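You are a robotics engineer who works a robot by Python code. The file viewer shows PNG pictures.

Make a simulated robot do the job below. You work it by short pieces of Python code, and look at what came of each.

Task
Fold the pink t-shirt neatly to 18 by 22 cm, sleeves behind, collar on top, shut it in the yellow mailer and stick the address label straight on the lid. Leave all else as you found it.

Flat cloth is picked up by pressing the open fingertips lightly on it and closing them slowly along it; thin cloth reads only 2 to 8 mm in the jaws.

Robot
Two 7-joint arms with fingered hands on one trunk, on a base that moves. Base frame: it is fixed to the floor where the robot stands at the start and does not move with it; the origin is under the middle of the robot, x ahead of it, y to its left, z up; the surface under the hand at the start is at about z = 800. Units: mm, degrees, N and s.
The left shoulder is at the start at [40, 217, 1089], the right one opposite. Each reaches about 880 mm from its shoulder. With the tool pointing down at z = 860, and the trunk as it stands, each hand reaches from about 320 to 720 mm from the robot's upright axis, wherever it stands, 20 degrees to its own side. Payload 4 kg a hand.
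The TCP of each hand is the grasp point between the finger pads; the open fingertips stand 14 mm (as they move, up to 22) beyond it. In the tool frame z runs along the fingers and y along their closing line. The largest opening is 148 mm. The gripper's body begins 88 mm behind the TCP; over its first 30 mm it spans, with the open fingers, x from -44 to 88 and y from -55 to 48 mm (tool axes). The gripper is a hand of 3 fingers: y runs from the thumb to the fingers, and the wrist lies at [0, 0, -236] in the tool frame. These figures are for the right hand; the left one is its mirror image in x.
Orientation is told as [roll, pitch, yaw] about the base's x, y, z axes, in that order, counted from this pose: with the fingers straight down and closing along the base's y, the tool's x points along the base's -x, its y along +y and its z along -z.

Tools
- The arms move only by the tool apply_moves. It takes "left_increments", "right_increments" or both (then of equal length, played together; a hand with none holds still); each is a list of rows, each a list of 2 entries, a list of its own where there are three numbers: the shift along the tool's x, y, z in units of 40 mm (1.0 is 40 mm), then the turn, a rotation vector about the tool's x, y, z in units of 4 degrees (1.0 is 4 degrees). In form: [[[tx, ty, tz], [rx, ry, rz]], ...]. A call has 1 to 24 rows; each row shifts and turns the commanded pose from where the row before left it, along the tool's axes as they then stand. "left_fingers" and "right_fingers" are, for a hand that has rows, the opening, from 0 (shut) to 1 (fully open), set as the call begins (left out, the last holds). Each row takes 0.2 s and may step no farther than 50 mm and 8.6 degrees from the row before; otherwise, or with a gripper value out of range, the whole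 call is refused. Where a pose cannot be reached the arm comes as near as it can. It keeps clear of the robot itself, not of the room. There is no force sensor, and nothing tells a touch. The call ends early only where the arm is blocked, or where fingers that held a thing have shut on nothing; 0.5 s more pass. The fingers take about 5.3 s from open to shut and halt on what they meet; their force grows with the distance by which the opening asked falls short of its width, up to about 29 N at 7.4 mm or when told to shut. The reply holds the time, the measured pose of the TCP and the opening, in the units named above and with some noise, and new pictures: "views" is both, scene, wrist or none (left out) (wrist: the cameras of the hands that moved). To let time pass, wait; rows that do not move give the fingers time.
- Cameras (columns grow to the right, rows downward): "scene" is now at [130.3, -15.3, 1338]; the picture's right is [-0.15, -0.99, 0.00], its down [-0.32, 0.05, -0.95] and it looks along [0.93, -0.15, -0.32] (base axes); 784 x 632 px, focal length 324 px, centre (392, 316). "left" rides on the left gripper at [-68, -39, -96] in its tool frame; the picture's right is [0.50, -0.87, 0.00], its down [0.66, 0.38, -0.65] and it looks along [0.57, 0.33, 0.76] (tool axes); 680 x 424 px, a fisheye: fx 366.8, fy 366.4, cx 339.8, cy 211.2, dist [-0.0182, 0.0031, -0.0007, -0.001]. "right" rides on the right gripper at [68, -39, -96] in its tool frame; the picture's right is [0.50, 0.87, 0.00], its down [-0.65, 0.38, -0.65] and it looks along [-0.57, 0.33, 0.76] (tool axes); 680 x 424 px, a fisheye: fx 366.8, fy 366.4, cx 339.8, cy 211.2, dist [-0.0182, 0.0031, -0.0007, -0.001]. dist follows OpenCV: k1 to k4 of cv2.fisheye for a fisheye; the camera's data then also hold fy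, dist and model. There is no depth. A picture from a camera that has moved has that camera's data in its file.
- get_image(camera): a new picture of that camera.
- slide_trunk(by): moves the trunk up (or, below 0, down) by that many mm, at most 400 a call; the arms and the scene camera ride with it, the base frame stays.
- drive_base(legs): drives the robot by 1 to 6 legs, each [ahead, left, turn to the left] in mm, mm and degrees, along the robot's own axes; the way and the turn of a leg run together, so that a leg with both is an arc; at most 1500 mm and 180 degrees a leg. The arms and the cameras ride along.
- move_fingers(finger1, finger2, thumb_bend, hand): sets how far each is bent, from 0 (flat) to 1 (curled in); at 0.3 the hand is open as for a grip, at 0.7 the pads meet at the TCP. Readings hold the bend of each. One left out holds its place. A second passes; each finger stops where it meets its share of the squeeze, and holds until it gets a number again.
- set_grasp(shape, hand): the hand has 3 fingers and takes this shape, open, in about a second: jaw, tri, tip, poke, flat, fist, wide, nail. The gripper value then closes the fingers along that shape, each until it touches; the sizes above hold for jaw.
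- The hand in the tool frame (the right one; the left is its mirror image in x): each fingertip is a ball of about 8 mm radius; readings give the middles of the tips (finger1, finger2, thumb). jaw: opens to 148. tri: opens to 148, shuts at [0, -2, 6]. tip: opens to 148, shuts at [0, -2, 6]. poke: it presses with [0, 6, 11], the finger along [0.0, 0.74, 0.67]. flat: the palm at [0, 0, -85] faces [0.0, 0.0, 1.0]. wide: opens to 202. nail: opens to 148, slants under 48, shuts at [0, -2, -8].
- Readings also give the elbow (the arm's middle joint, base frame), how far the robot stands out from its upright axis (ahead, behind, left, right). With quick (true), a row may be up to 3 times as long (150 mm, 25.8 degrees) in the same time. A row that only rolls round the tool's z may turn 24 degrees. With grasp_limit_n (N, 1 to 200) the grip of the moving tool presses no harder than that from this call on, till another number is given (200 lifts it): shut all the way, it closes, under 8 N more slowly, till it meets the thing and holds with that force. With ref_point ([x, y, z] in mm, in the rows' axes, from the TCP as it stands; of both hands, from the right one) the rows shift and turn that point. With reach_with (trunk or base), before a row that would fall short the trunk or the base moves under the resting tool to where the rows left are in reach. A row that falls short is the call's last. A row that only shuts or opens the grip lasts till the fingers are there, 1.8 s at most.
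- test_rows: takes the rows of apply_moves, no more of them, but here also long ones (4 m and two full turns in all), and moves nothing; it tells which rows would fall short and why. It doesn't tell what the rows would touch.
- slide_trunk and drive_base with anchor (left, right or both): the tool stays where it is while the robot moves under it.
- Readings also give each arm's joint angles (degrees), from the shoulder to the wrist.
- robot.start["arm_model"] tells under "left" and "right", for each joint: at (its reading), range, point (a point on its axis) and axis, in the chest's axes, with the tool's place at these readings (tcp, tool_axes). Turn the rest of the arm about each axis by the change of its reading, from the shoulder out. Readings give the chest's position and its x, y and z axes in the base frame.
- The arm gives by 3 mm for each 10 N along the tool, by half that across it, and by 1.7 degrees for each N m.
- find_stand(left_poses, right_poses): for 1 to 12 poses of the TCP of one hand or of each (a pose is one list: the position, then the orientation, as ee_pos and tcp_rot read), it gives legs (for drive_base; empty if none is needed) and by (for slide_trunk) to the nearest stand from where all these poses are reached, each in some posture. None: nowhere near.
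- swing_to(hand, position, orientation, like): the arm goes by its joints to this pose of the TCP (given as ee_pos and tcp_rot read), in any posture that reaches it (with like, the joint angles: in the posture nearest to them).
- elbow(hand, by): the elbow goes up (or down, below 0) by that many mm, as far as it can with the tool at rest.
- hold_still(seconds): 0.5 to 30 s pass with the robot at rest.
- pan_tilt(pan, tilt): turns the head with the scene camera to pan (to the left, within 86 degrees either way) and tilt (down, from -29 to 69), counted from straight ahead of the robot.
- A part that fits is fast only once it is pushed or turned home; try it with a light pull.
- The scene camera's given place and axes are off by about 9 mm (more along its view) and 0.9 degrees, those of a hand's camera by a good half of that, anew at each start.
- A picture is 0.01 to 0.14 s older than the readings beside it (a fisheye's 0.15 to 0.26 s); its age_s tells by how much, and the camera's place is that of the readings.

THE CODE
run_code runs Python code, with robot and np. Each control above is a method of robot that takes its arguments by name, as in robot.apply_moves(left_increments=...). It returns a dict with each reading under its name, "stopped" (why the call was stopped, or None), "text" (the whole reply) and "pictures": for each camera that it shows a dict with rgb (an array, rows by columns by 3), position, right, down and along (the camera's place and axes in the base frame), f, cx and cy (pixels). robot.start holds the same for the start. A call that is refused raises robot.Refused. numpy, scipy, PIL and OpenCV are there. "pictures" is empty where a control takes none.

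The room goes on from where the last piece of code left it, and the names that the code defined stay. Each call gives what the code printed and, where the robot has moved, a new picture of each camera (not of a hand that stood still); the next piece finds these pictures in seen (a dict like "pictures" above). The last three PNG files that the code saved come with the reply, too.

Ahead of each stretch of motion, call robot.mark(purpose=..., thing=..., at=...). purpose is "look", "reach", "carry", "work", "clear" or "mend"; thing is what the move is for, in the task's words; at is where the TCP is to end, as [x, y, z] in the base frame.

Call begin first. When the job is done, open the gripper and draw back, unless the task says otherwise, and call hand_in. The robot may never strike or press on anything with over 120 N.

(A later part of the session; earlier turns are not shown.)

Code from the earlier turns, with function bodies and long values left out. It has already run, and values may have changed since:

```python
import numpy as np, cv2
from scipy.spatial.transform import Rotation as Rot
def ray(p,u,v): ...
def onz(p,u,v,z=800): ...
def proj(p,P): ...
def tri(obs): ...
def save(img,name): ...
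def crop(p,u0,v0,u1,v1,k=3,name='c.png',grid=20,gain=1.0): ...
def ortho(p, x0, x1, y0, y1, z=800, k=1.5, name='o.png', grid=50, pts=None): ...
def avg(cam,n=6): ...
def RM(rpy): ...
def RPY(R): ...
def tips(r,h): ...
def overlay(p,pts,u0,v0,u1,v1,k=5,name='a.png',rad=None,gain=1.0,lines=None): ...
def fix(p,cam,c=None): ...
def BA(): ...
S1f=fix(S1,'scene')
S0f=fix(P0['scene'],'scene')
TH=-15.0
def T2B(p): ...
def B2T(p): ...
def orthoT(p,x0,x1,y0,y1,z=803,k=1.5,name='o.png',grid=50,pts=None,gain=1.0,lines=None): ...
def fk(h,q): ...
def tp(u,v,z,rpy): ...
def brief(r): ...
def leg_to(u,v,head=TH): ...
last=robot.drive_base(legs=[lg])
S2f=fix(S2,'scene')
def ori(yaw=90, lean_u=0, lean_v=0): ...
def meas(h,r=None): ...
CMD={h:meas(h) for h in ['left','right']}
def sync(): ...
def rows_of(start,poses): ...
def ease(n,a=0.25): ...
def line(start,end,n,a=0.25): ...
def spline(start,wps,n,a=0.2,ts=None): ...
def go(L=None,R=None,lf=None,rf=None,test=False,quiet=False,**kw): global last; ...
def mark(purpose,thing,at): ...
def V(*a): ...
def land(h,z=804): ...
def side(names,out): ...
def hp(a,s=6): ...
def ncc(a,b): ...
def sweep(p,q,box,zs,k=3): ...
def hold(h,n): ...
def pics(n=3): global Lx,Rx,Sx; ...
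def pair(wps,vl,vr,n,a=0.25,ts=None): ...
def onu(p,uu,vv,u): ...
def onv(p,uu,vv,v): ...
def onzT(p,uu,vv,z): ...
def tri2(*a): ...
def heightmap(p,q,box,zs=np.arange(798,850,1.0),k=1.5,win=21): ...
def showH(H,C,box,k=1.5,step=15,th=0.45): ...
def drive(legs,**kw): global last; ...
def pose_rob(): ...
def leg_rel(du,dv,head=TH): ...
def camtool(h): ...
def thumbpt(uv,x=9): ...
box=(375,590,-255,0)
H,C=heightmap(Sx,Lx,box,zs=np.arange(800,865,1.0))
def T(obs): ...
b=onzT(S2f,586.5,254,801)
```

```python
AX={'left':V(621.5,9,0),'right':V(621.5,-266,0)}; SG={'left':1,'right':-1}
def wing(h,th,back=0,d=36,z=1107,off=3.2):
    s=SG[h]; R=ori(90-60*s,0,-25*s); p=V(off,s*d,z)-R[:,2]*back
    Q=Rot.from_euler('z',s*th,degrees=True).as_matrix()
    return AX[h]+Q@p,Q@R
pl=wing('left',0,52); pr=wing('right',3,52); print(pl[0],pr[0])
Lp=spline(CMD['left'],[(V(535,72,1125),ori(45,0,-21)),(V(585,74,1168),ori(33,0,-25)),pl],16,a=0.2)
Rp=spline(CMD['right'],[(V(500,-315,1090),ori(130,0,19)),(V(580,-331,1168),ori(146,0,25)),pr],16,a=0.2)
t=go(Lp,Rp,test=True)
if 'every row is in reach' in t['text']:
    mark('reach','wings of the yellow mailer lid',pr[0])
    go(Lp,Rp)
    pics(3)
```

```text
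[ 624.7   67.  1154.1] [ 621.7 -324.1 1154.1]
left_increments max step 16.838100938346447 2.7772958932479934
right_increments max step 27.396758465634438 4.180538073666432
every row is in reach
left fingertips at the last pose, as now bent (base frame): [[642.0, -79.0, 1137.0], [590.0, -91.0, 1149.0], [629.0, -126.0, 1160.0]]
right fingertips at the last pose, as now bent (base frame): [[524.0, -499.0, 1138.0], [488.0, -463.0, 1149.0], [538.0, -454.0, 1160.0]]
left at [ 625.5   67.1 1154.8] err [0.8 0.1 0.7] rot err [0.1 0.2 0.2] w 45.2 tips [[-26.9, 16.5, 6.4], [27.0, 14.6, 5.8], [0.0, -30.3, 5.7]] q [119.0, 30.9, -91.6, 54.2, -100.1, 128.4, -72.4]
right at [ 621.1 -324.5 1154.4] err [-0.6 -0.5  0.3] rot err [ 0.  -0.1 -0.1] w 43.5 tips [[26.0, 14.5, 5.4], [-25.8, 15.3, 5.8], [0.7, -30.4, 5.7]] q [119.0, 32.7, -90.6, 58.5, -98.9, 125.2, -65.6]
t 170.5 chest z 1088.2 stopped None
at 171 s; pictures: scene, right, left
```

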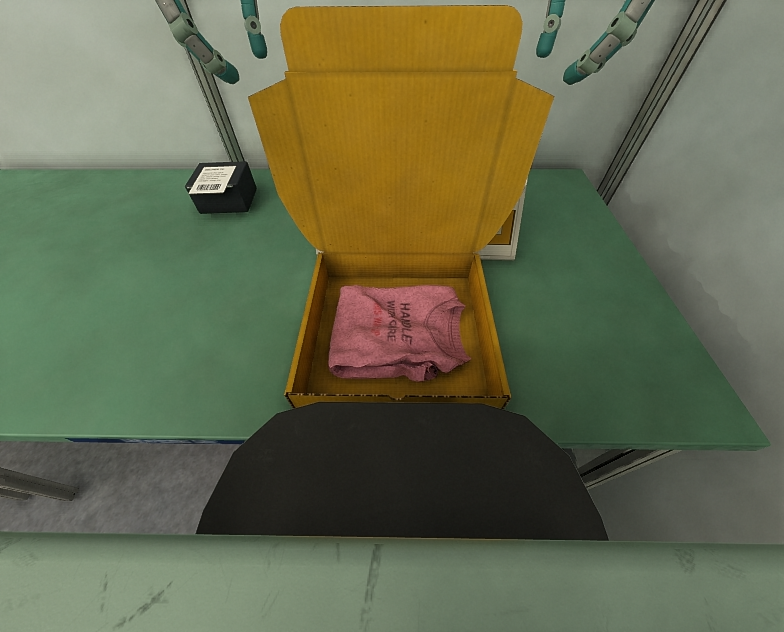

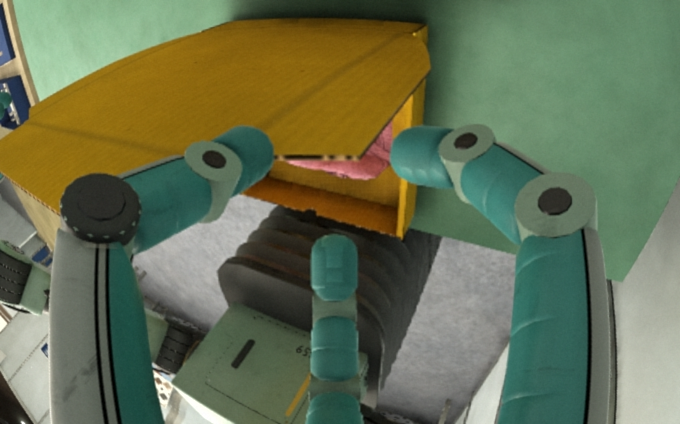

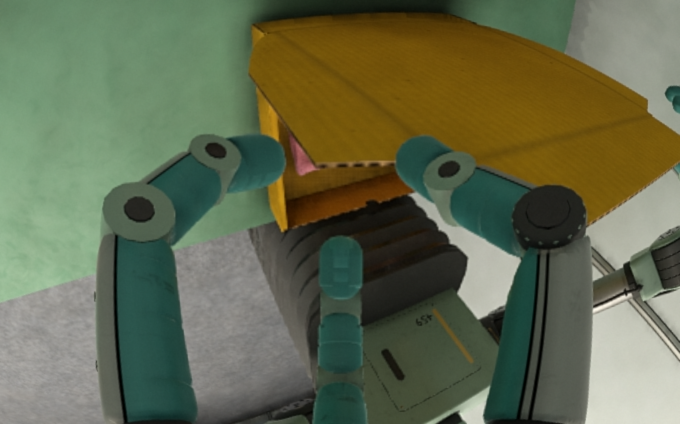

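```python
print(AX, SG)
for h in ['left','right']:
    print(h, CMD[h][0], meas(h)[0])
    for th in [0,60,120]:
        p,R=wing(h,th)
        print(th, np.round(p,1), np.round(R,2).tolist())
pics(3)
from PIL import Image
Image.fromarray(Sx['rgb']).save('s.png'); Image.fromarray(Lx['rgb']).save('l.png'); Image.fromarray(Rx['rgb']).save('r.png')
```

```text
{'left': array([621.5,   9. ,   0. ]), 'right': array([ 621.5, -266. ,    0. ])} {'left': 1, 'right': -1}
left [ 624.7   67.  1154.1] [ 625.5   67.1 1154.8]
0 [ 624.7   45.  1107. ] [[-0.87, -0.5, 0.0], [-0.45, 0.78, -0.42], [0.21, -0.37, -0.91]]
60 [ 591.9   29.8 1107. ] [[-0.04, -0.93, 0.37], [-0.98, -0.04, -0.21], [0.21, -0.37, -0.91]]
120 [ 588.7   -6.2 1107. ] [[0.83, -0.43, 0.37], [-0.52, -0.83, 0.21], [0.21, -0.37, -0.91]]
right [ 621.7 -324.1 1154.1] [ 621.1 -324.5 1154.4]
0 [ 624.7 -302.  1107. ] [[0.87, -0.5, 0.0], [-0.45, -0.78, 0.42], [-0.21, -0.37, -0.91]]
60 [ 591.9 -286.8 1107. ] [[0.04, -0.93, 0.37], [-0.98, 0.04, 0.21], [-0.21, -0.37, -0.91]]
120 [ 588.7 -250.8 1107. ] [[-0.83, -0.43, 0.37], [-0.52, 0.83, -0.21], [-0.21, -0.37, -0.91]]
at 171 s; pictures: s.png, l.png, r.png
```

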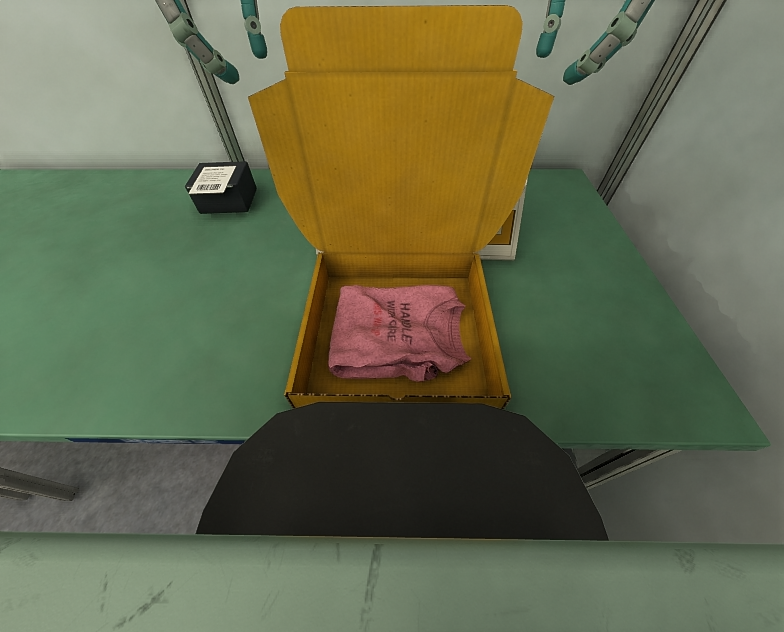

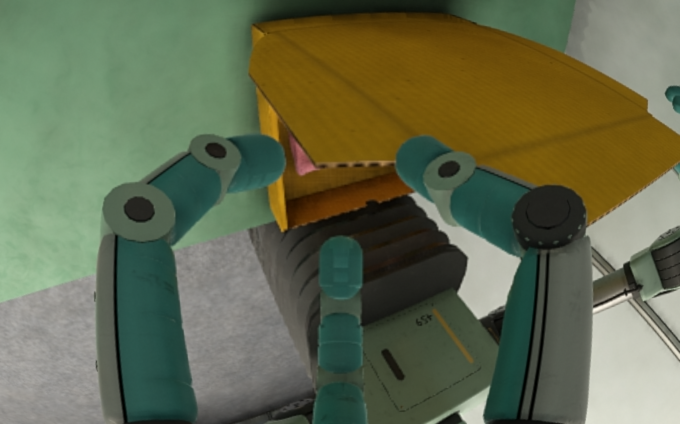

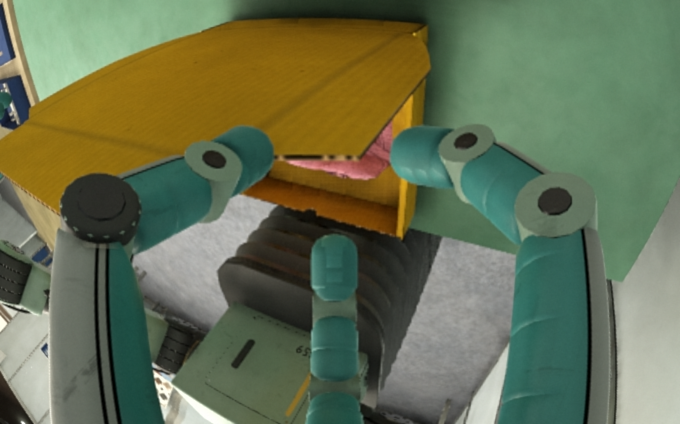

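```python
Lin=line(CMD['left'],wing('left',0,0),4); Rin=line(CMD['right'],wing('right',3,0),4)
ths=np.array(ease(20,0.2))
Lf=[wing('left',0+120*s) for s in ths]; Rf=[wing('right',3+117*s) for s in ths]
t=go(Lin+Lf,Rin+Rf,test=True)
```

```text
left_increments max step 15.75757575757585 6.997084548104975
right_increments max step 15.757575757575868 6.822157434402356
every row is in reach
left fingertips at the last pose, as now bent (base frame): [[542.0, -149.0, 1091.0], [578.0, -187.0, 1103.0], [588.0, -137.0, 1113.0]]
right fingertips at the last pose, as now bent (base frame): [[478.0, -391.0, 1092.0], [526.0, -375.0, 1103.0], [511.0, -424.0, 1114.0]]
at 171 s; pictures: scene
```

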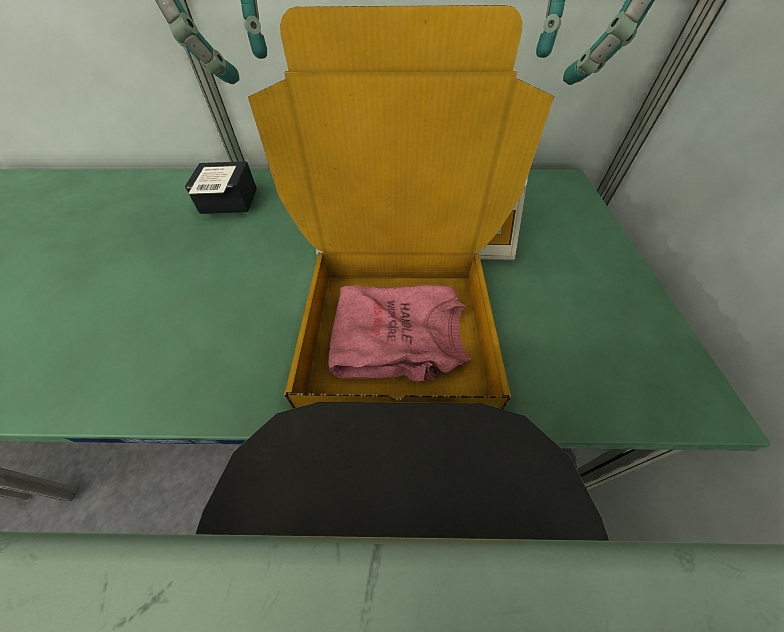

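```python
mark('reach','side wings of the mailer lid',Lin[-1][0])
go(Lin,Rin)
go(hold('left',4),hold('right',4),lf=0,rf=0,grasp_limit_n=18)
print(last['text'])
```

```text
left at [ 625.   45. 1107.] err [ 0.3 -0.   0. ] rot err [0.1 0.2 0.2] w 45.2 tips [[-26.9, 16.5, 6.4], [27.0, 14.6, 5.8], [0.0, -30.3, 5.7]] q [112.7, 33.4, -86.8, 64.7, -99.1, 119.5, -61.1]
right at [ 621.9 -302.2 1107.4] err [-0.9 -0.1  0.4] rot err [ 0.  -0.1 -0.1] w 43.5 tips [[26.0, 14.5, 5.4], [-25.8, 15.3, 5.8], [0.7, -30.4, 5.7]] q [112.9, 34.5, -86.6, 67.8, -98.1, 116.8, -55.5]
t 171.9 chest z 1088.3 stopped None
left at [ 625.2   44.6 1106.5] err [ 0.5 -0.4 -0.5] rot err [0.1 0.2 0.2] w 1.5 tips [[-6.3, 3.5, 4.3], [9.6, 5.2, 6.7], [0.4, -7.2, 5.1]] q [112.7, 33.4, -86.8, 64.8, -99.0, 119.4, -61.0]
right at [ 622.3 -302.1 1106.6] err [-0.5 -0.  -0.4] rot err [ 0.1 -0.1 -0.1] w 3.4 tips [[6.1, 1.8, 4.8], [-9.6, 4.5, 5.4], [-0.7, -6.7, 4.8]] q [112.8, 34.5, -86.6, 67.8, -98.1, 116.7, -55.5]
t 174.9 chest z 1088.2 stopped None
clock: 174.9
left_ee_pos: [615.4, -118.7, 1106.5]
left_tcp_rot: [-21.8, 12.3, 12.9]
left_width: 1.5
left_shape: jaw
left_bend: [0.71, 0.69, 0.71]
left_fingertips: [[-6.3, 3.5, 4.3], [9.6, 5.2, 6.7], [0.4, -7.2, 5.1]]
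left_joint angles: [112.7, 33.4, -86.8, 64.8, -99.0, 119.4, -61.0]
left_elbow: [445.0, 153.0, 1215.0]
right_ee_pos: [522.9, -452.9, 1106.6]
right_tcp_rot: [-22.1, -12.2, 134.3]
right_width: 3.4
right_shape: jaw
right_bend: [0.71, 0.69, 0.69]
right_fingertips: [[6.1, 1.8, 4.8], [-9.6, 4.5, 5.4], [-0.7, -6.7, 4.8]]
right_joint angles: [112.8, 34.5, -86.6, 67.8, -98.1, 116.7, -55.5]
right_elbow: [236.0, -610.0, 1214.0]
left joints allow a turn about the tool's z of: [110.0, -240.0]
right joints allow a turn about the tool's z of: [230.0, -110.0]
trunk travel left (down, up): [-259.0, 247.0]
robot x, y, heading: [20.5, -139.0, -15.1]
stands out: [680.0, 280.0, 460.0, 470.0]
chest position: [24.5, -140.4, 1088.2]
chest axes: [[0.9657, -0.2597, -0.0052], [0.2597, 0.9657, 0.0], [0.005, -0.0014, 1.0]]
head pan, tilt: [0.1, 51.9]
at 175 s; pictures: scene, right, left
```

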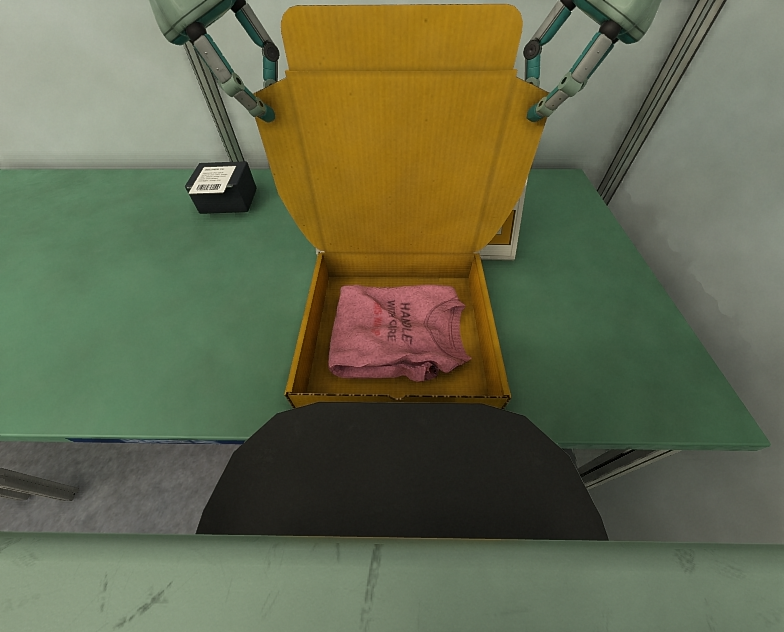

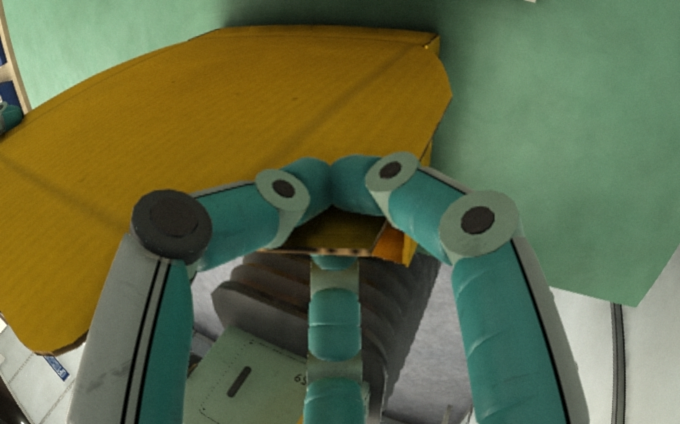

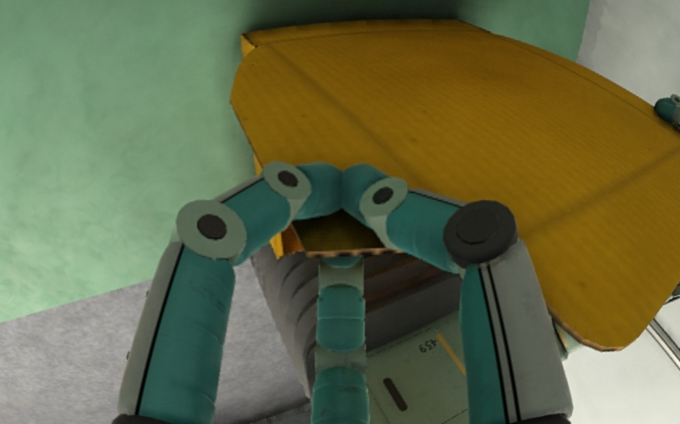

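```python
ths=np.array(ease(16,0.2))
Lf=[wing('left',0+100*s) for s in ths]; Rf=[wing('right',3+97*s) for s in ths]
mark('work','fold the side wings of the mailer lid',wing('left',100)[0])
go(Lf,Rf)
```

```text
left at [ 585.9    7.8 1106.1] err [ 0.5  1.9 -0.9] rot err [ 0.2 -0.1  0.6] w 1.7 tips [[-6.2, 0.7, 4.7], [7.2, 5.5, 5.1], [0.4, -7.2, 5.1]] q [118.2, 29.6, -85.8, 100.4, -130.8, 123.7, 67.5]
right at [ 584.6 -265.3 1106.5] err [-0.9 -2.4 -0.5] rot err [ 0.4 -0.1 -0.4] w 2.9 tips [[7.4, 0.8, 5.0], [-7.4, 4.9, 5.2], [-0.2, -7.3, 5.3]] q [118.8, 29.7, -86.5, 100.7, -129.1, 122.0, 68.6]
t 178.8 chest z 1088.2 stopped None
at 179 s; pictures: scene, right, left
```

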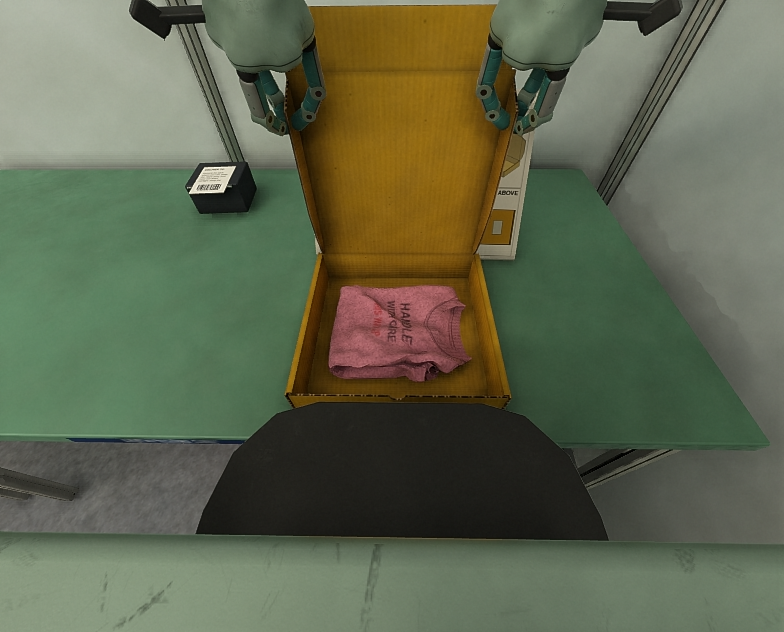

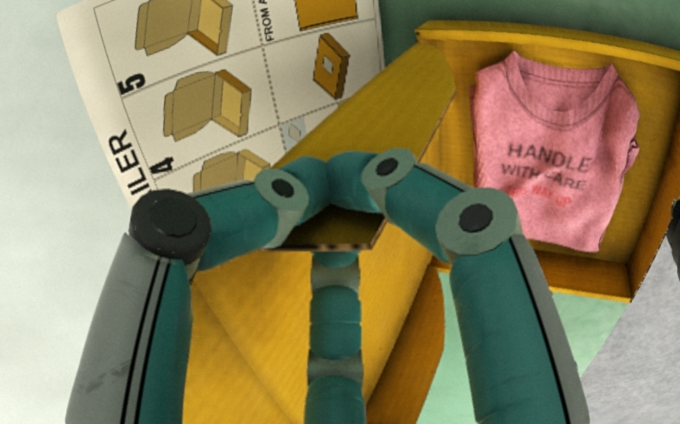

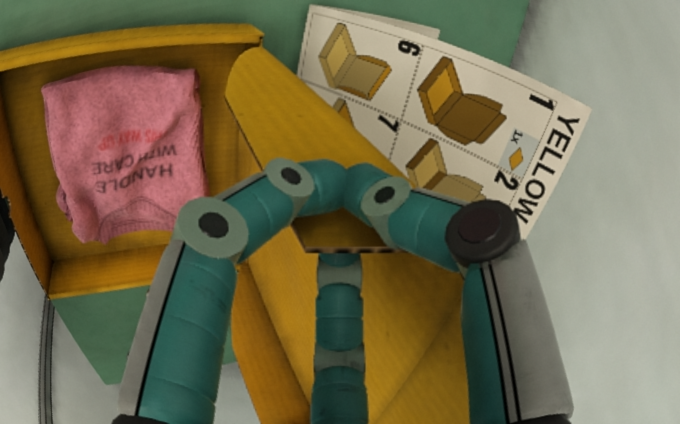

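```python
ths=np.array(ease(6,0.3))
Lf=[wing('left',100+26*s) for s in ths]; Rf=[wing('right',100+26*s) for s in ths]
t=go(Lf,Rf,test=True)
if 'every row is in reach' in t['text']:
    go(Lf,Rf)
```

```text
left_increments max step 3.3998106472362033 5.391705069124429
right_increments max step 3.399810647236185 5.391705069124429
every row is in reach
left fingertips at the last pose, as now bent (base frame): [[566.0, -158.0, 1100.0], [573.0, -169.0, 1102.0], [574.0, -155.0, 1105.0]]
right fingertips at the last pose, as now bent (base frame): [[500.0, -395.0, 1101.0], [513.0, -388.0, 1103.0], [508.0, -402.0, 1106.0]]
left at [ 591.2   -7.2 1106.4] err [ 0.7  2.3 -0.6] rot err [ 0.  -0.2  0.2] w 1.3 tips [[-6.2, 0.7, 4.7], [7.2, 5.5, 5.1], [0.1, -8.0, 6.5]] q [120.5, 20.5, -91.2, 91.6, -135.4, 133.6, 84.6]
right at [ 590.  -249.9 1106.5] err [-0.5 -2.5 -0.5] rot err [ 0.1 -0.3 -0.3] w 3.0 tips [[5.6, 0.6, 5.1], [-7.4, 3.9, 5.1], [-0.2, -7.3, 5.3]] q [121.2, 20.3, -92.2, 91.7, -133.7, 132.2, 85.9]
t 180.6 chest z 1088.2 stopped None
at 181 s; pictures: scene, right, left
```

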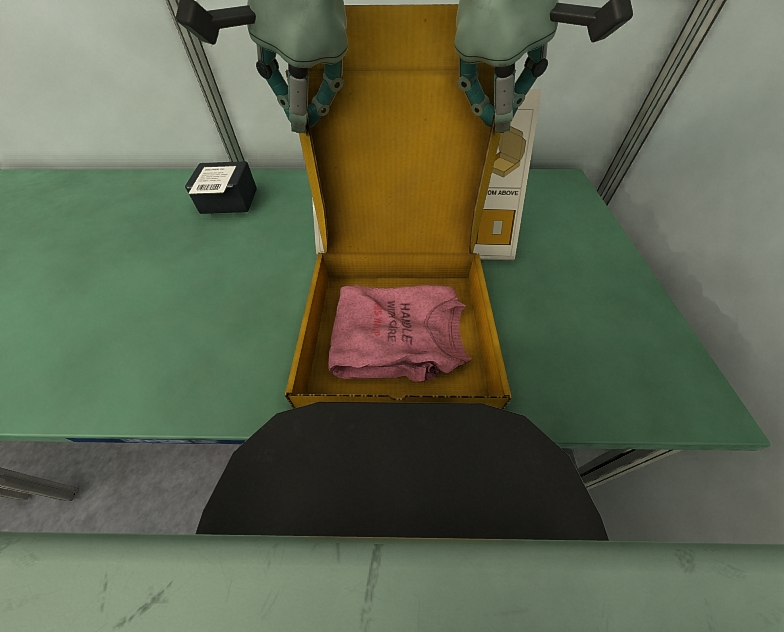

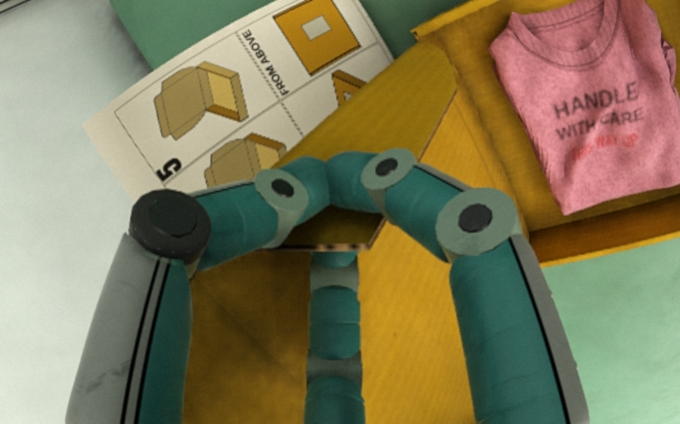

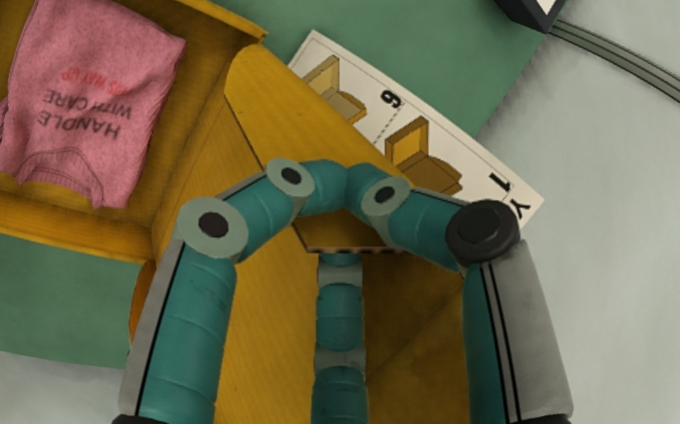

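```python
ths=np.array(ease(6,0.3))
Lf=[wing('left',126-26*s) for s in ths]; Rf=[wing('right',126-26*s) for s in ths]
go(Lf,Rf)
```

```text
left at [ 586.1    7.  1106.3] err [ 0.7  1.1 -0.7] rot err [-0.2 -0.1  0.5] w 1.3 tips [[-6.2, 0.7, 4.7], [8.2, 4.9, 4.9], [-0.6, -6.6, 4.7]] q [117.6, 29.6, -84.8, 100.4, -131.5, 124.4, 67.1]
right at [ 584.5 -264.2 1106.6] err [-1.  -1.3 -0.4] rot err [ 0.4 -0.1 -0.3] w 2.9 tips [[6.1, 0.7, 5.0], [-7.7, 5.9, 5.1], [-0.2, -7.3, 5.3]] q [118.3, 29.5, -85.6, 100.6, -130.0, 123.1, 68.1]
t 182.5 chest z 1087.7 stopped None
at 182 s; pictures: scene, right, left
```

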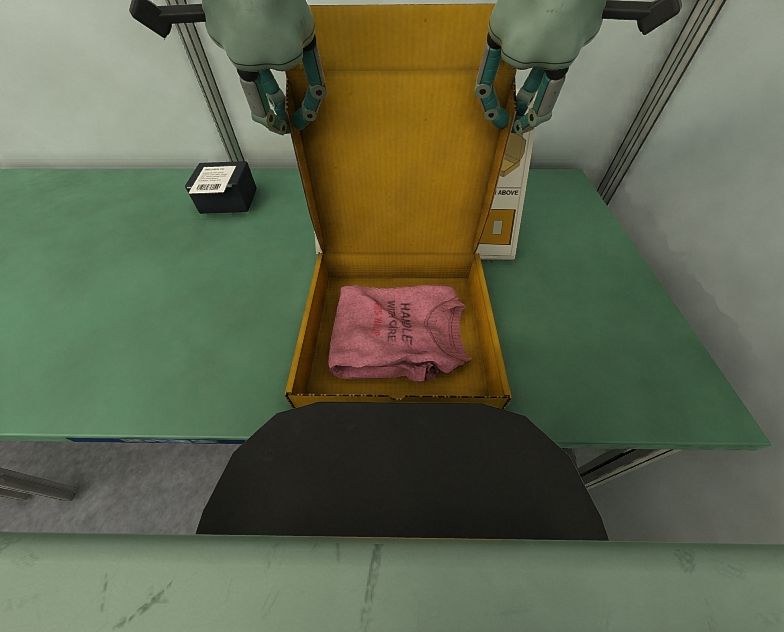

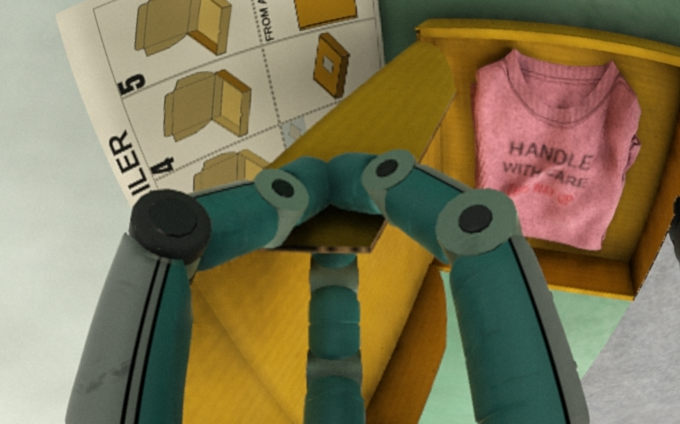

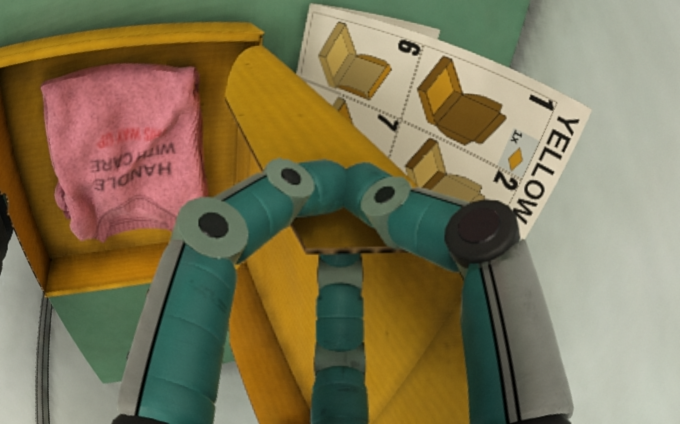

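```python
def errs(n=4,dt=0.5):
    global last
    E={'left':[], 'right':[]}
    for i in range(n):
        last=robot.hold_still(seconds=dt)
        for h in E: E[h].append(meas(h)[0]-CMD[h][0])
    print('t',last['clock'],{h:np.round(np.mean(E[h],0),2).tolist() for h in E},{h:np.round(np.std(E[h],0),2).tolist() for h in E})
Sflat=Sx
errs(); errs(4,1.5)
# ortho of the lid plane (flat wings) from the earlier picture
import cv2
def orthoU(p,u,v0,v1,z0,z1,k,name):
    vs=np.arange(v0,v1,-1/k); zs=np.arange(z1,z0,-1/k)
    VV,ZZ=np.meshgrid(vs,zs); P=np.stack([np.full_like(VV,u),VV,ZZ],-1).reshape(-1,3)
    c,s=np.cos(np.radians(TH)),np.sin(np.radians(TH))
    B=np.stack([c*P[:,0]-s*P[:,1],s*P[:,0]+c*P[:,1],P[:,2]],-1)
    px=proj(p,B); px=np.array(px).reshape(-1,2) if np.array(px).shape[-1]==2 else np.array(px).T
    im=cv2.remap(p['rgb'].astype(np.uint8),px[:,0].reshape(VV.shape).astype(np.float32),px[:,1].reshape(VV.shape).astype(np.float32),cv2.INTER_CUBIC)
    im=np.ascontiguousarray(im)
    for z in range(int(np.ceil(z0/20)*20),int(z1),20):
        y=int((z1-z)*k); cv2.line(im,(0,y),(8,y),(255,0,0),1); cv2.putText(im,str(z),(10,y+4),0,0.4,(255,0,0),1)
    for v in range(int(np.floor(v0/20)*20),int(v1),-20):
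        x=int((v0-v)*k); cv2.line(im,(x,0),(x,8),(255,0,0),1); cv2.putText(im,str(v),(x-10,20),0,0.35,(255,0,0),1)
    Image.fromarray(im).save(name)
orthoU(Sflat,620.5,90,-345,840,1220,2.4,'o.png')
```

```text
t 184.5 {'left': [0.44, 1.19, -0.8], 'right': [-1.11, -1.25, -0.52]} {'left': [0.0, 0.0, 0.0], 'right': [0.0, 0.0, 0.04]}
t 190.5 {'left': [0.41, 1.18, -0.8], 'right': [-1.11, -1.25, -0.57]} {'left': [0.04, 0.01, 0.0], 'right': [0.0, 0.0, 0.04]}
at 190 s; pictures: scene, o.png
```

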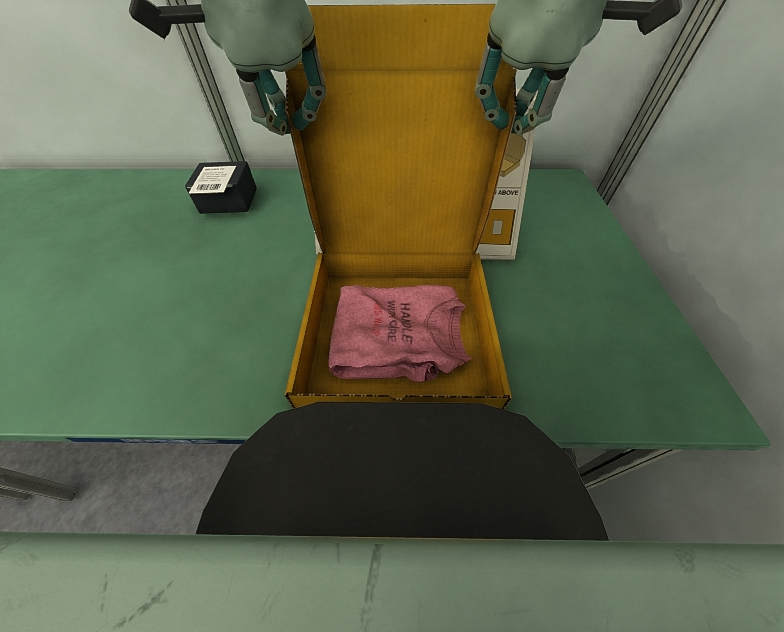

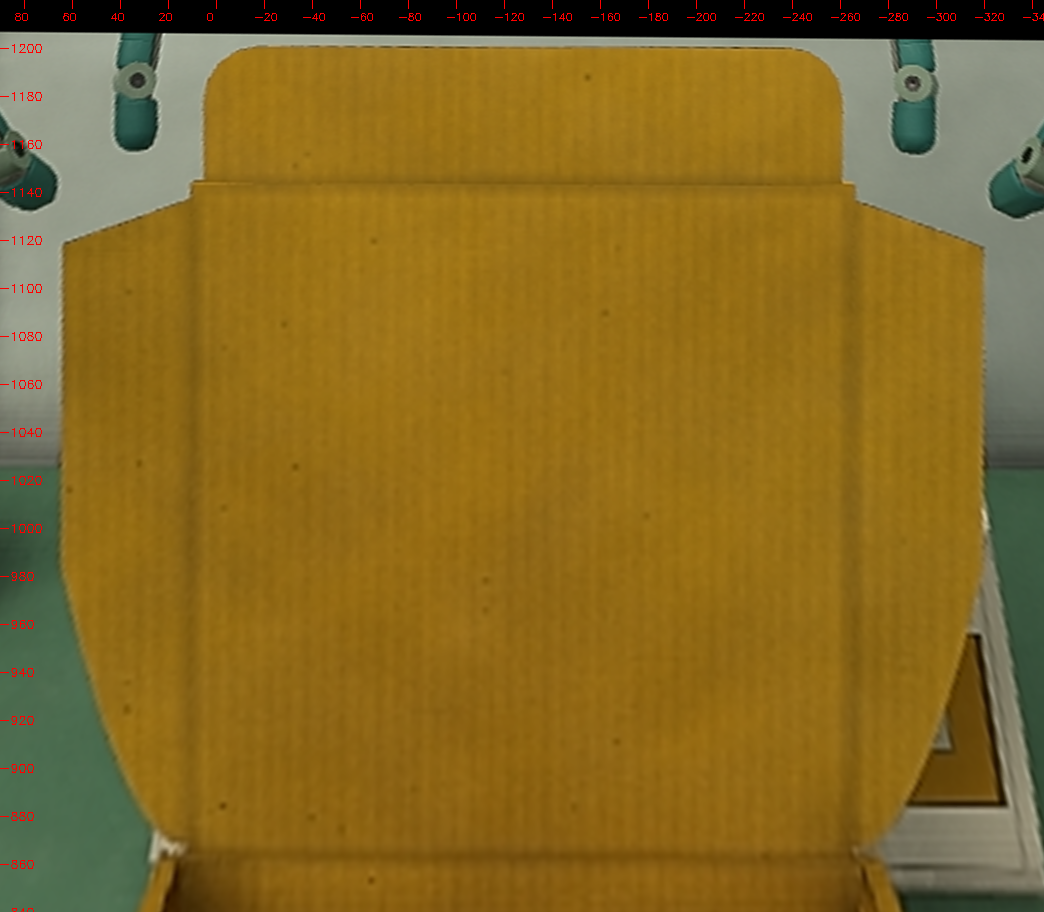

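```python
def wing2(h,th,gam=0,e=0,back=0):
    s=SG[h]; p,R=wing(h,th)
    f2=V(-s*0.866*-1,0.5,0) if h=='left' else V(-0.866,0.5,0)   # finger2 direction in the tool frame
    n=R@f2                                   # towards inner finger
    ax=np.cross(R[:,2],n)                    # rotating z towards n tilts the body to the outer side
    R2=Rot.from_rotvec(ax*np.radians(gam)).as_matrix()@R
    tip=p+R[:,2]*5+n*3.2                     # pivot: the pinch point
    p2=tip-R2[:,2]*5-(R2@f2)*3.2
    return p2+V(0,-s*e,0)-R2[:,2]*back,R2
def fingerpts(h,pose,w=0):
    p,R=pose; out={}
    sx=1 if h=='left' else -1
    for name,d in (('f2',V(sx*0.866,0.5,0)),('f1',V(-sx*0.866,0.5,0)),('th',V(0,-1,0))):
        out[name]=[p+R@(d*r+V(0,0,z)) for r,z in ((9.5+w/2,5),(27+w*0.45,-14),(50+w*0.3,-45),(42,-95))]
    return out
for th,g,e in ((100,0,0),(126,0,0),(120,12,3),(138,22,5)):
    P=wing2('left',th,g,e); F=fingerpts('left',P)
    print(th,g,np.round(P[0],1),'inner finger u',[round(x[0]) for x in F['f2']],'wrist',np.round(P[0]-236*P[1][:,2]))
ss=np.array(ease(9,0.3))
Lo=[wing2('left',100+38*s,22*s,5*s) for s in ss]; Ro=[wing2('right',100+38*s,22*s,5*s) for s in ss]
t=go(Lo,Ro,test=True)
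pics(2)
pts=[x for h in ('left','right') for f in fingerpts(h,meas(h)).values() for x in f]
im=np.ascontiguousarray(Sx['rgb'].astype(np.uint8)); im=cv2.resize(im[0:170,200:620],None,fx=3,fy=3,interpolation=cv2.INTER_CUBIC)
for x,y in proj(Sx,T2B(np.array(pts))): cv2.circle(im,(int((x-200+.5)*3),int((y+.5)*3)),4,(255,0,0),-1)
Image.fromarray(im).save('o.png')
```

```text
100 0 [ 585.5    5.9 1107. ] inner finger u [589, 584, 575, 553] wrist [ 487.  -11. 1321.]
126 0 [ 590.5   -9.6 1107. ] inner finger u [598, 602, 604, 583] wrist [ 510.  -68. 1321.]
120 12 [ 588.5   -8.2 1106.3] inner finger u [595, 593, 588, 562] wrist [ 480.  -15. 1316.]
138 22 [ 594.3  -19.  1105.6] inner finger u [602, 602, 599, 567] wrist [ 467.  -29. 1304.]
left_increments max step 3.8082388022779137 4.934566290897133
right_increments max step 3.808238802277879 4.934566290897133
every row is in reach
left fingertips at the last pose, as now bent (base frame): [[568.0, -170.0, 1098.0], [576.0, -180.0, 1103.0], [576.0, -166.0, 1102.0]]
right fingertips at the last pose, as now bent (base frame): [[509.0, -385.0, 1099.0], [521.0, -380.0, 1104.0], [514.0, -392.0, 1103.0]]
at 190 s; pictures: scene, o.png
```

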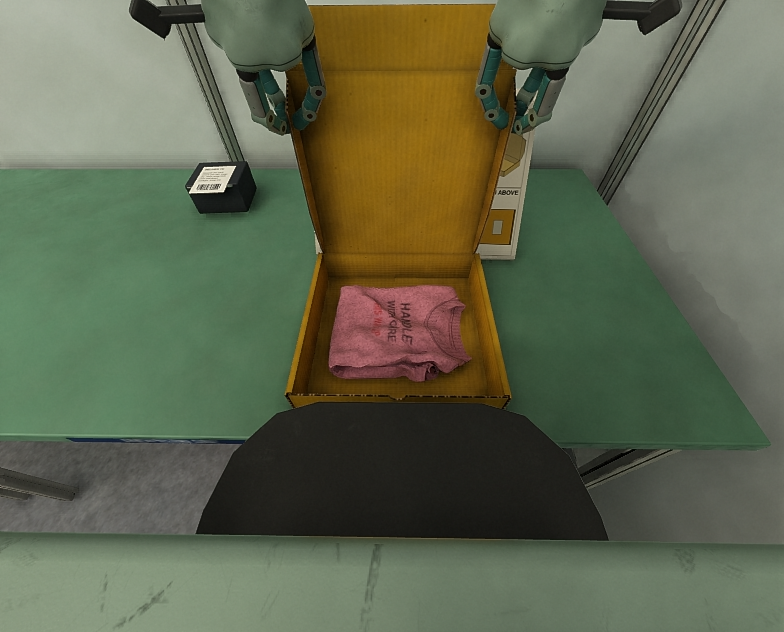

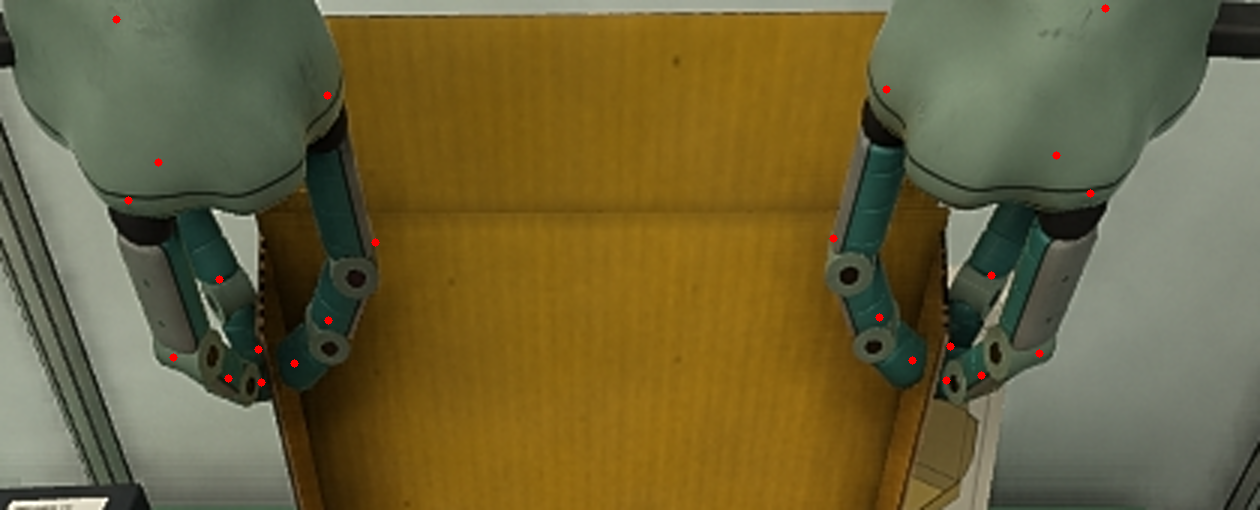

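```python
ss=np.array(ease(9,0.3))
Lo=[wing2('left',100+38*s,16*s,5*s) for s in ss]; Ro=[wing2('right',100+38*s,16*s,5*s) for s in ss]
t=go(Lo,Ro,test=True)
if 'every row is in reach' in t['text']:
    mark('work','crease the side wings of the mailer lid',Lo[-1][0])
    go(Lo,Ro,grasp_limit_n=24)
    errs(2)
    pics(2)
    crop(Sx,200,0,620,290,3,'o.png')
```

```text
left_increments max step 3.877048426641106 4.86303838890758
right_increments max step 3.8770484266411143 4.86303838890758
every row is in reach
left fingertips at the last pose, as now bent (base frame): [[567.0, -170.0, 1098.0], [576.0, -180.0, 1102.0], [575.0, -166.0, 1103.0]]
right fingertips at the last pose, as now bent (base frame): [[509.0, -384.0, 1099.0], [522.0, -380.0, 1104.0], [514.0, -392.0, 1104.0]]
left at [ 595.1  -14.4 1105.2] err [ 0.7  5.1 -0.8] rot err [0.3 0.  0.6] w 1.1 tips [[-6.6, 0.4, 3.9], [7.9, 4.7, 6.1], [0.1, -7.9, 5.8]] q [115.1, 25.0, -82.3, 100.3, -141.6, 130.5, 100.4]
right at [ 593.6 -242.6 1105.9] err [-0.8 -5.1 -0.1] rot err [-0.1  0.1 -0.7] w 2.3 tips [[7.0, -0.7, 5.0], [-7.5, 3.7, 6.5], [0.1, -8.3, 4.8]] q [115.8, 24.9, -83.2, 100.3, -139.9, 129.1, 101.6]
t 192.8 chest z 1087.7 stopped None
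t 193.8 {'left': [0.62, 4.95, -0.83], 'right': [-0.66, -5.13, -0.28]} {'left': [0.0, 0.0, 0.0], 'right': [0.0, 0.0, 0.05]}
at 194 s; pictures: scene, right, left, o.png
```

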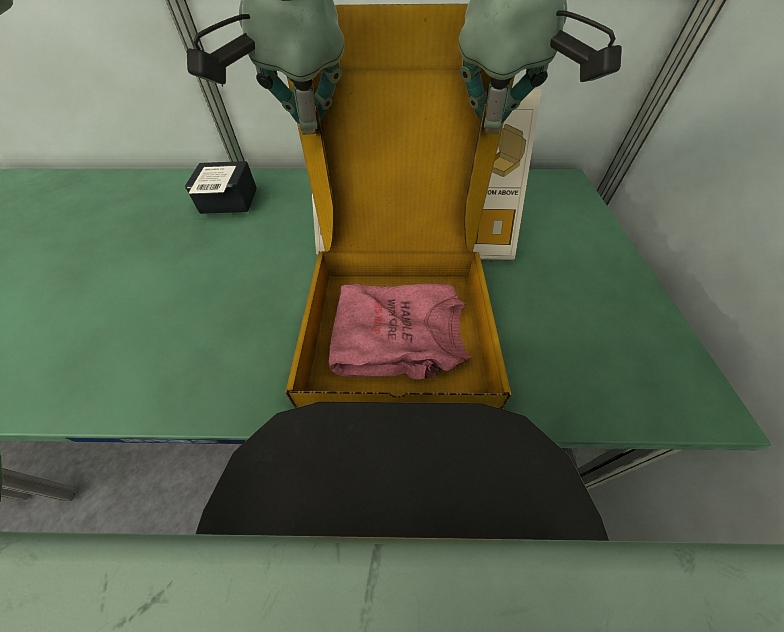

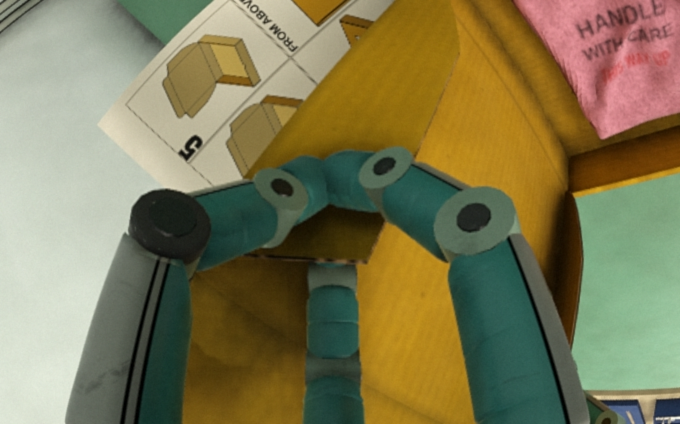

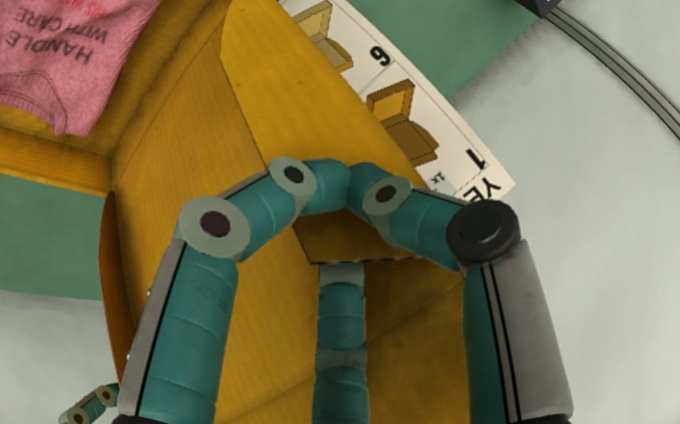

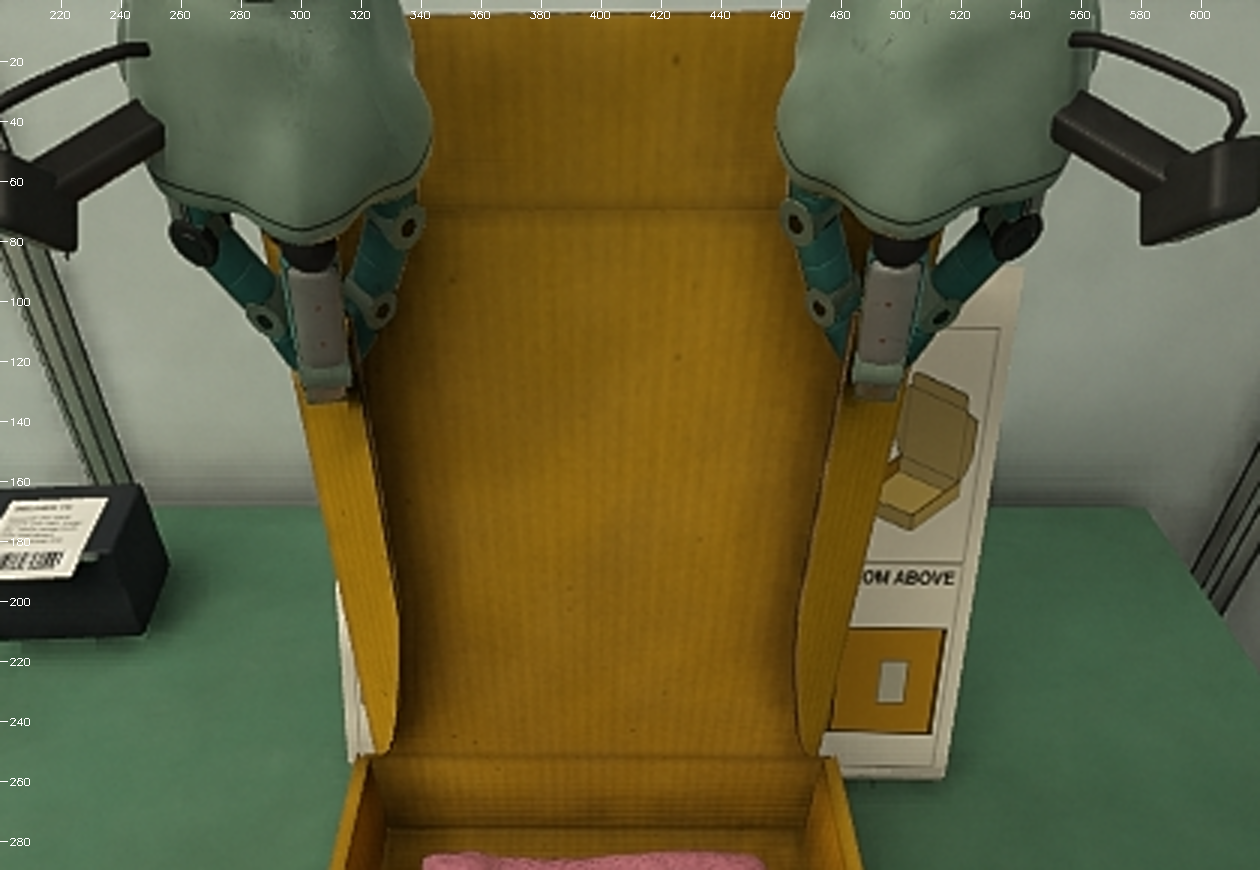

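```python
ss=np.array(ease(9,0.3))
Lo=[wing2('left',138-46*s,16*(1-s),5*max(0,1-1.5*s)) for s in ss]; Ro=[wing2('right',138-46*s,16*(1-s),5*max(0,1-1.5*s)) for s in ss]
go(Lo,Ro)
errs(2)
```

```text
left at [ 585.8   11.4 1106.6] err [ 0.4  0.5 -0.4] rot err [ 0.1 -0.3  0.2] w 0.9 tips [[-6.2, 1.0, 4.4], [8.5, 5.3, 5.8], [0.4, -6.9, 4.6]] q [117.2, 32.1, -84.0, 101.7, -128.7, 120.5, 60.6]
right at [ 584.2 -268.4 1106.9] err [-1.2 -0.5 -0.1] rot err [ 0.  -0.1 -0.2] w 2.3 tips [[5.4, 0.2, 5.2], [-8.2, 5.1, 7.0], [-0.6, -6.5, 5.3]] q [117.9, 32.0, -84.8, 101.8, -127.4, 119.3, 61.5]
t 196.2 chest z 1087.7 stopped None
t 197.2 {'left': [0.69, 0.54, -0.75], 'right': [-1.12, -0.53, -0.05]} {'left': [0.0, 0.0, 0.05], 'right': [0.01, 0.05, 0.05]}
at 197 s; pictures: scene, right, left
```

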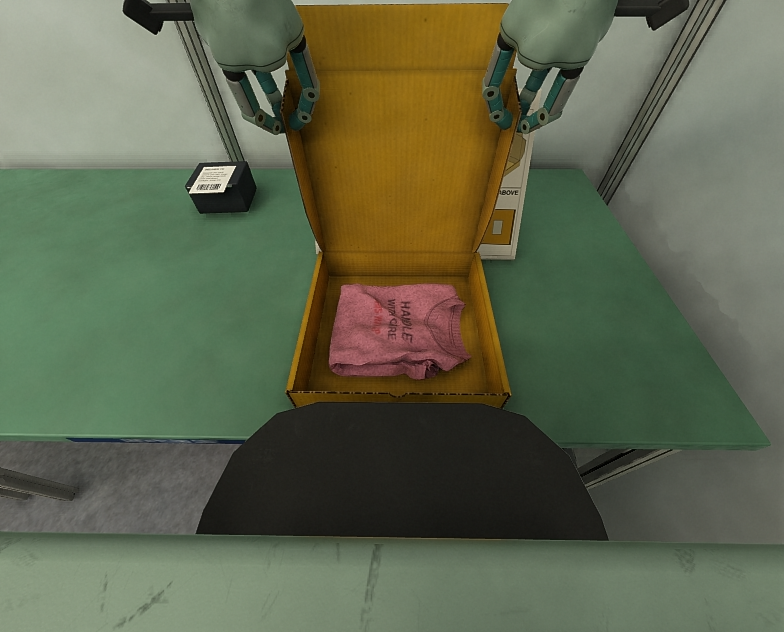

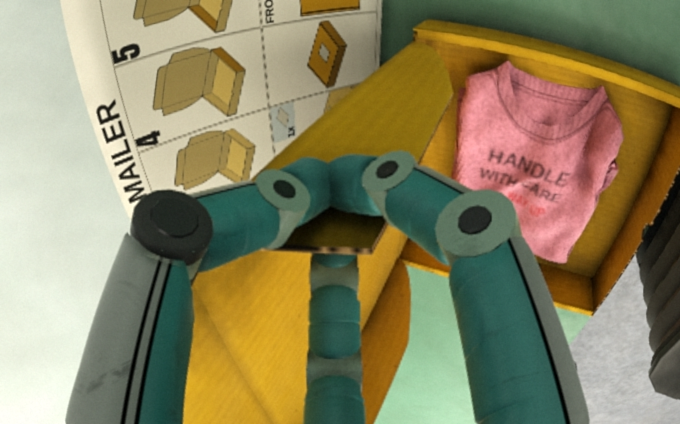

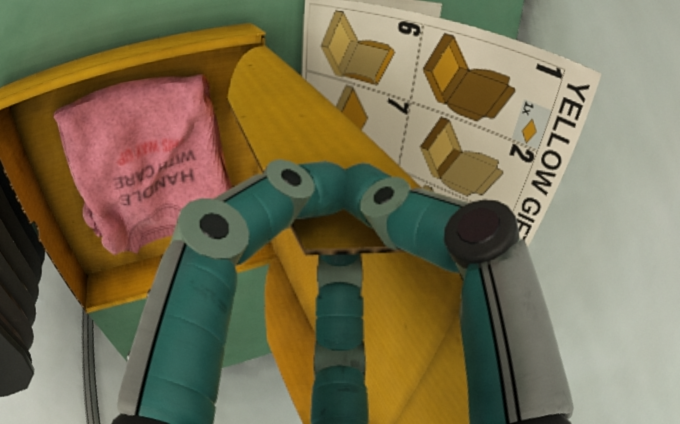

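```python
mark('clear','side wings of the mailer lid',CMD['right'][0]+V(0,0,150))
go(hold('left',4),hold('right',4),lf=0.3,rf=0.3,grasp_limit_n=200)
last=robot.slide_trunk(by=150); brief(last); sync()
print(CMD['left'][0],CMD['right'][0])
pics(3)
crop(Sx,250,40,570,460,3,'o.png')
```

```text
left at [ 586.    11.2 1106.3] err [ 0.5  0.3 -0.7] rot err [ 0.2 -0.2  0.2] w 44.6 tips [[-26.7, 15.7, 5.5], [25.9, 14.9, 6.5], [1.0, -30.9, 5.8]] q [117.2, 32.0, -84.0, 101.7, -128.8, 120.5, 60.6]
right at [ 584.1 -268.2 1107.2] err [-1.3 -0.2  0.2] rot err [-0.1 -0.1 -0.1] w 45.4 tips [[27.3, 14.9, 5.9], [-25.8, 14.4, 6.1], [0.4, -29.7, 6.0]] q [117.9, 31.9, -84.9, 101.8, -127.4, 119.4, 61.4]
t 199.6 chest z 1087.7 stopped None
left [ 586.7   11.5 1254.8] [-22.3, 12.1, 104.8] w 44.5 q [116.5, 32.1, -83.2, 101.8, -129.7, 121.4, 60.2] elb [ 384.1  255.1 1387. ]
right [ 585.1 -268.5 1255.6] [-22.1, -12.3, 45.3] w 45.2 q [117.5, 32.0, -84.5, 101.9, -127.9, 119.8, 61.3] elb [ 381.  -513.9 1391. ]
robot [  55.8 -129. ] -15.1 chest z 1237.2 t 202.2 stopped None
[ 586.7   11.5 1254.8] [ 585.1 -268.5 1255.6]
at 202 s; pictures: scene, right, left, o.png
```

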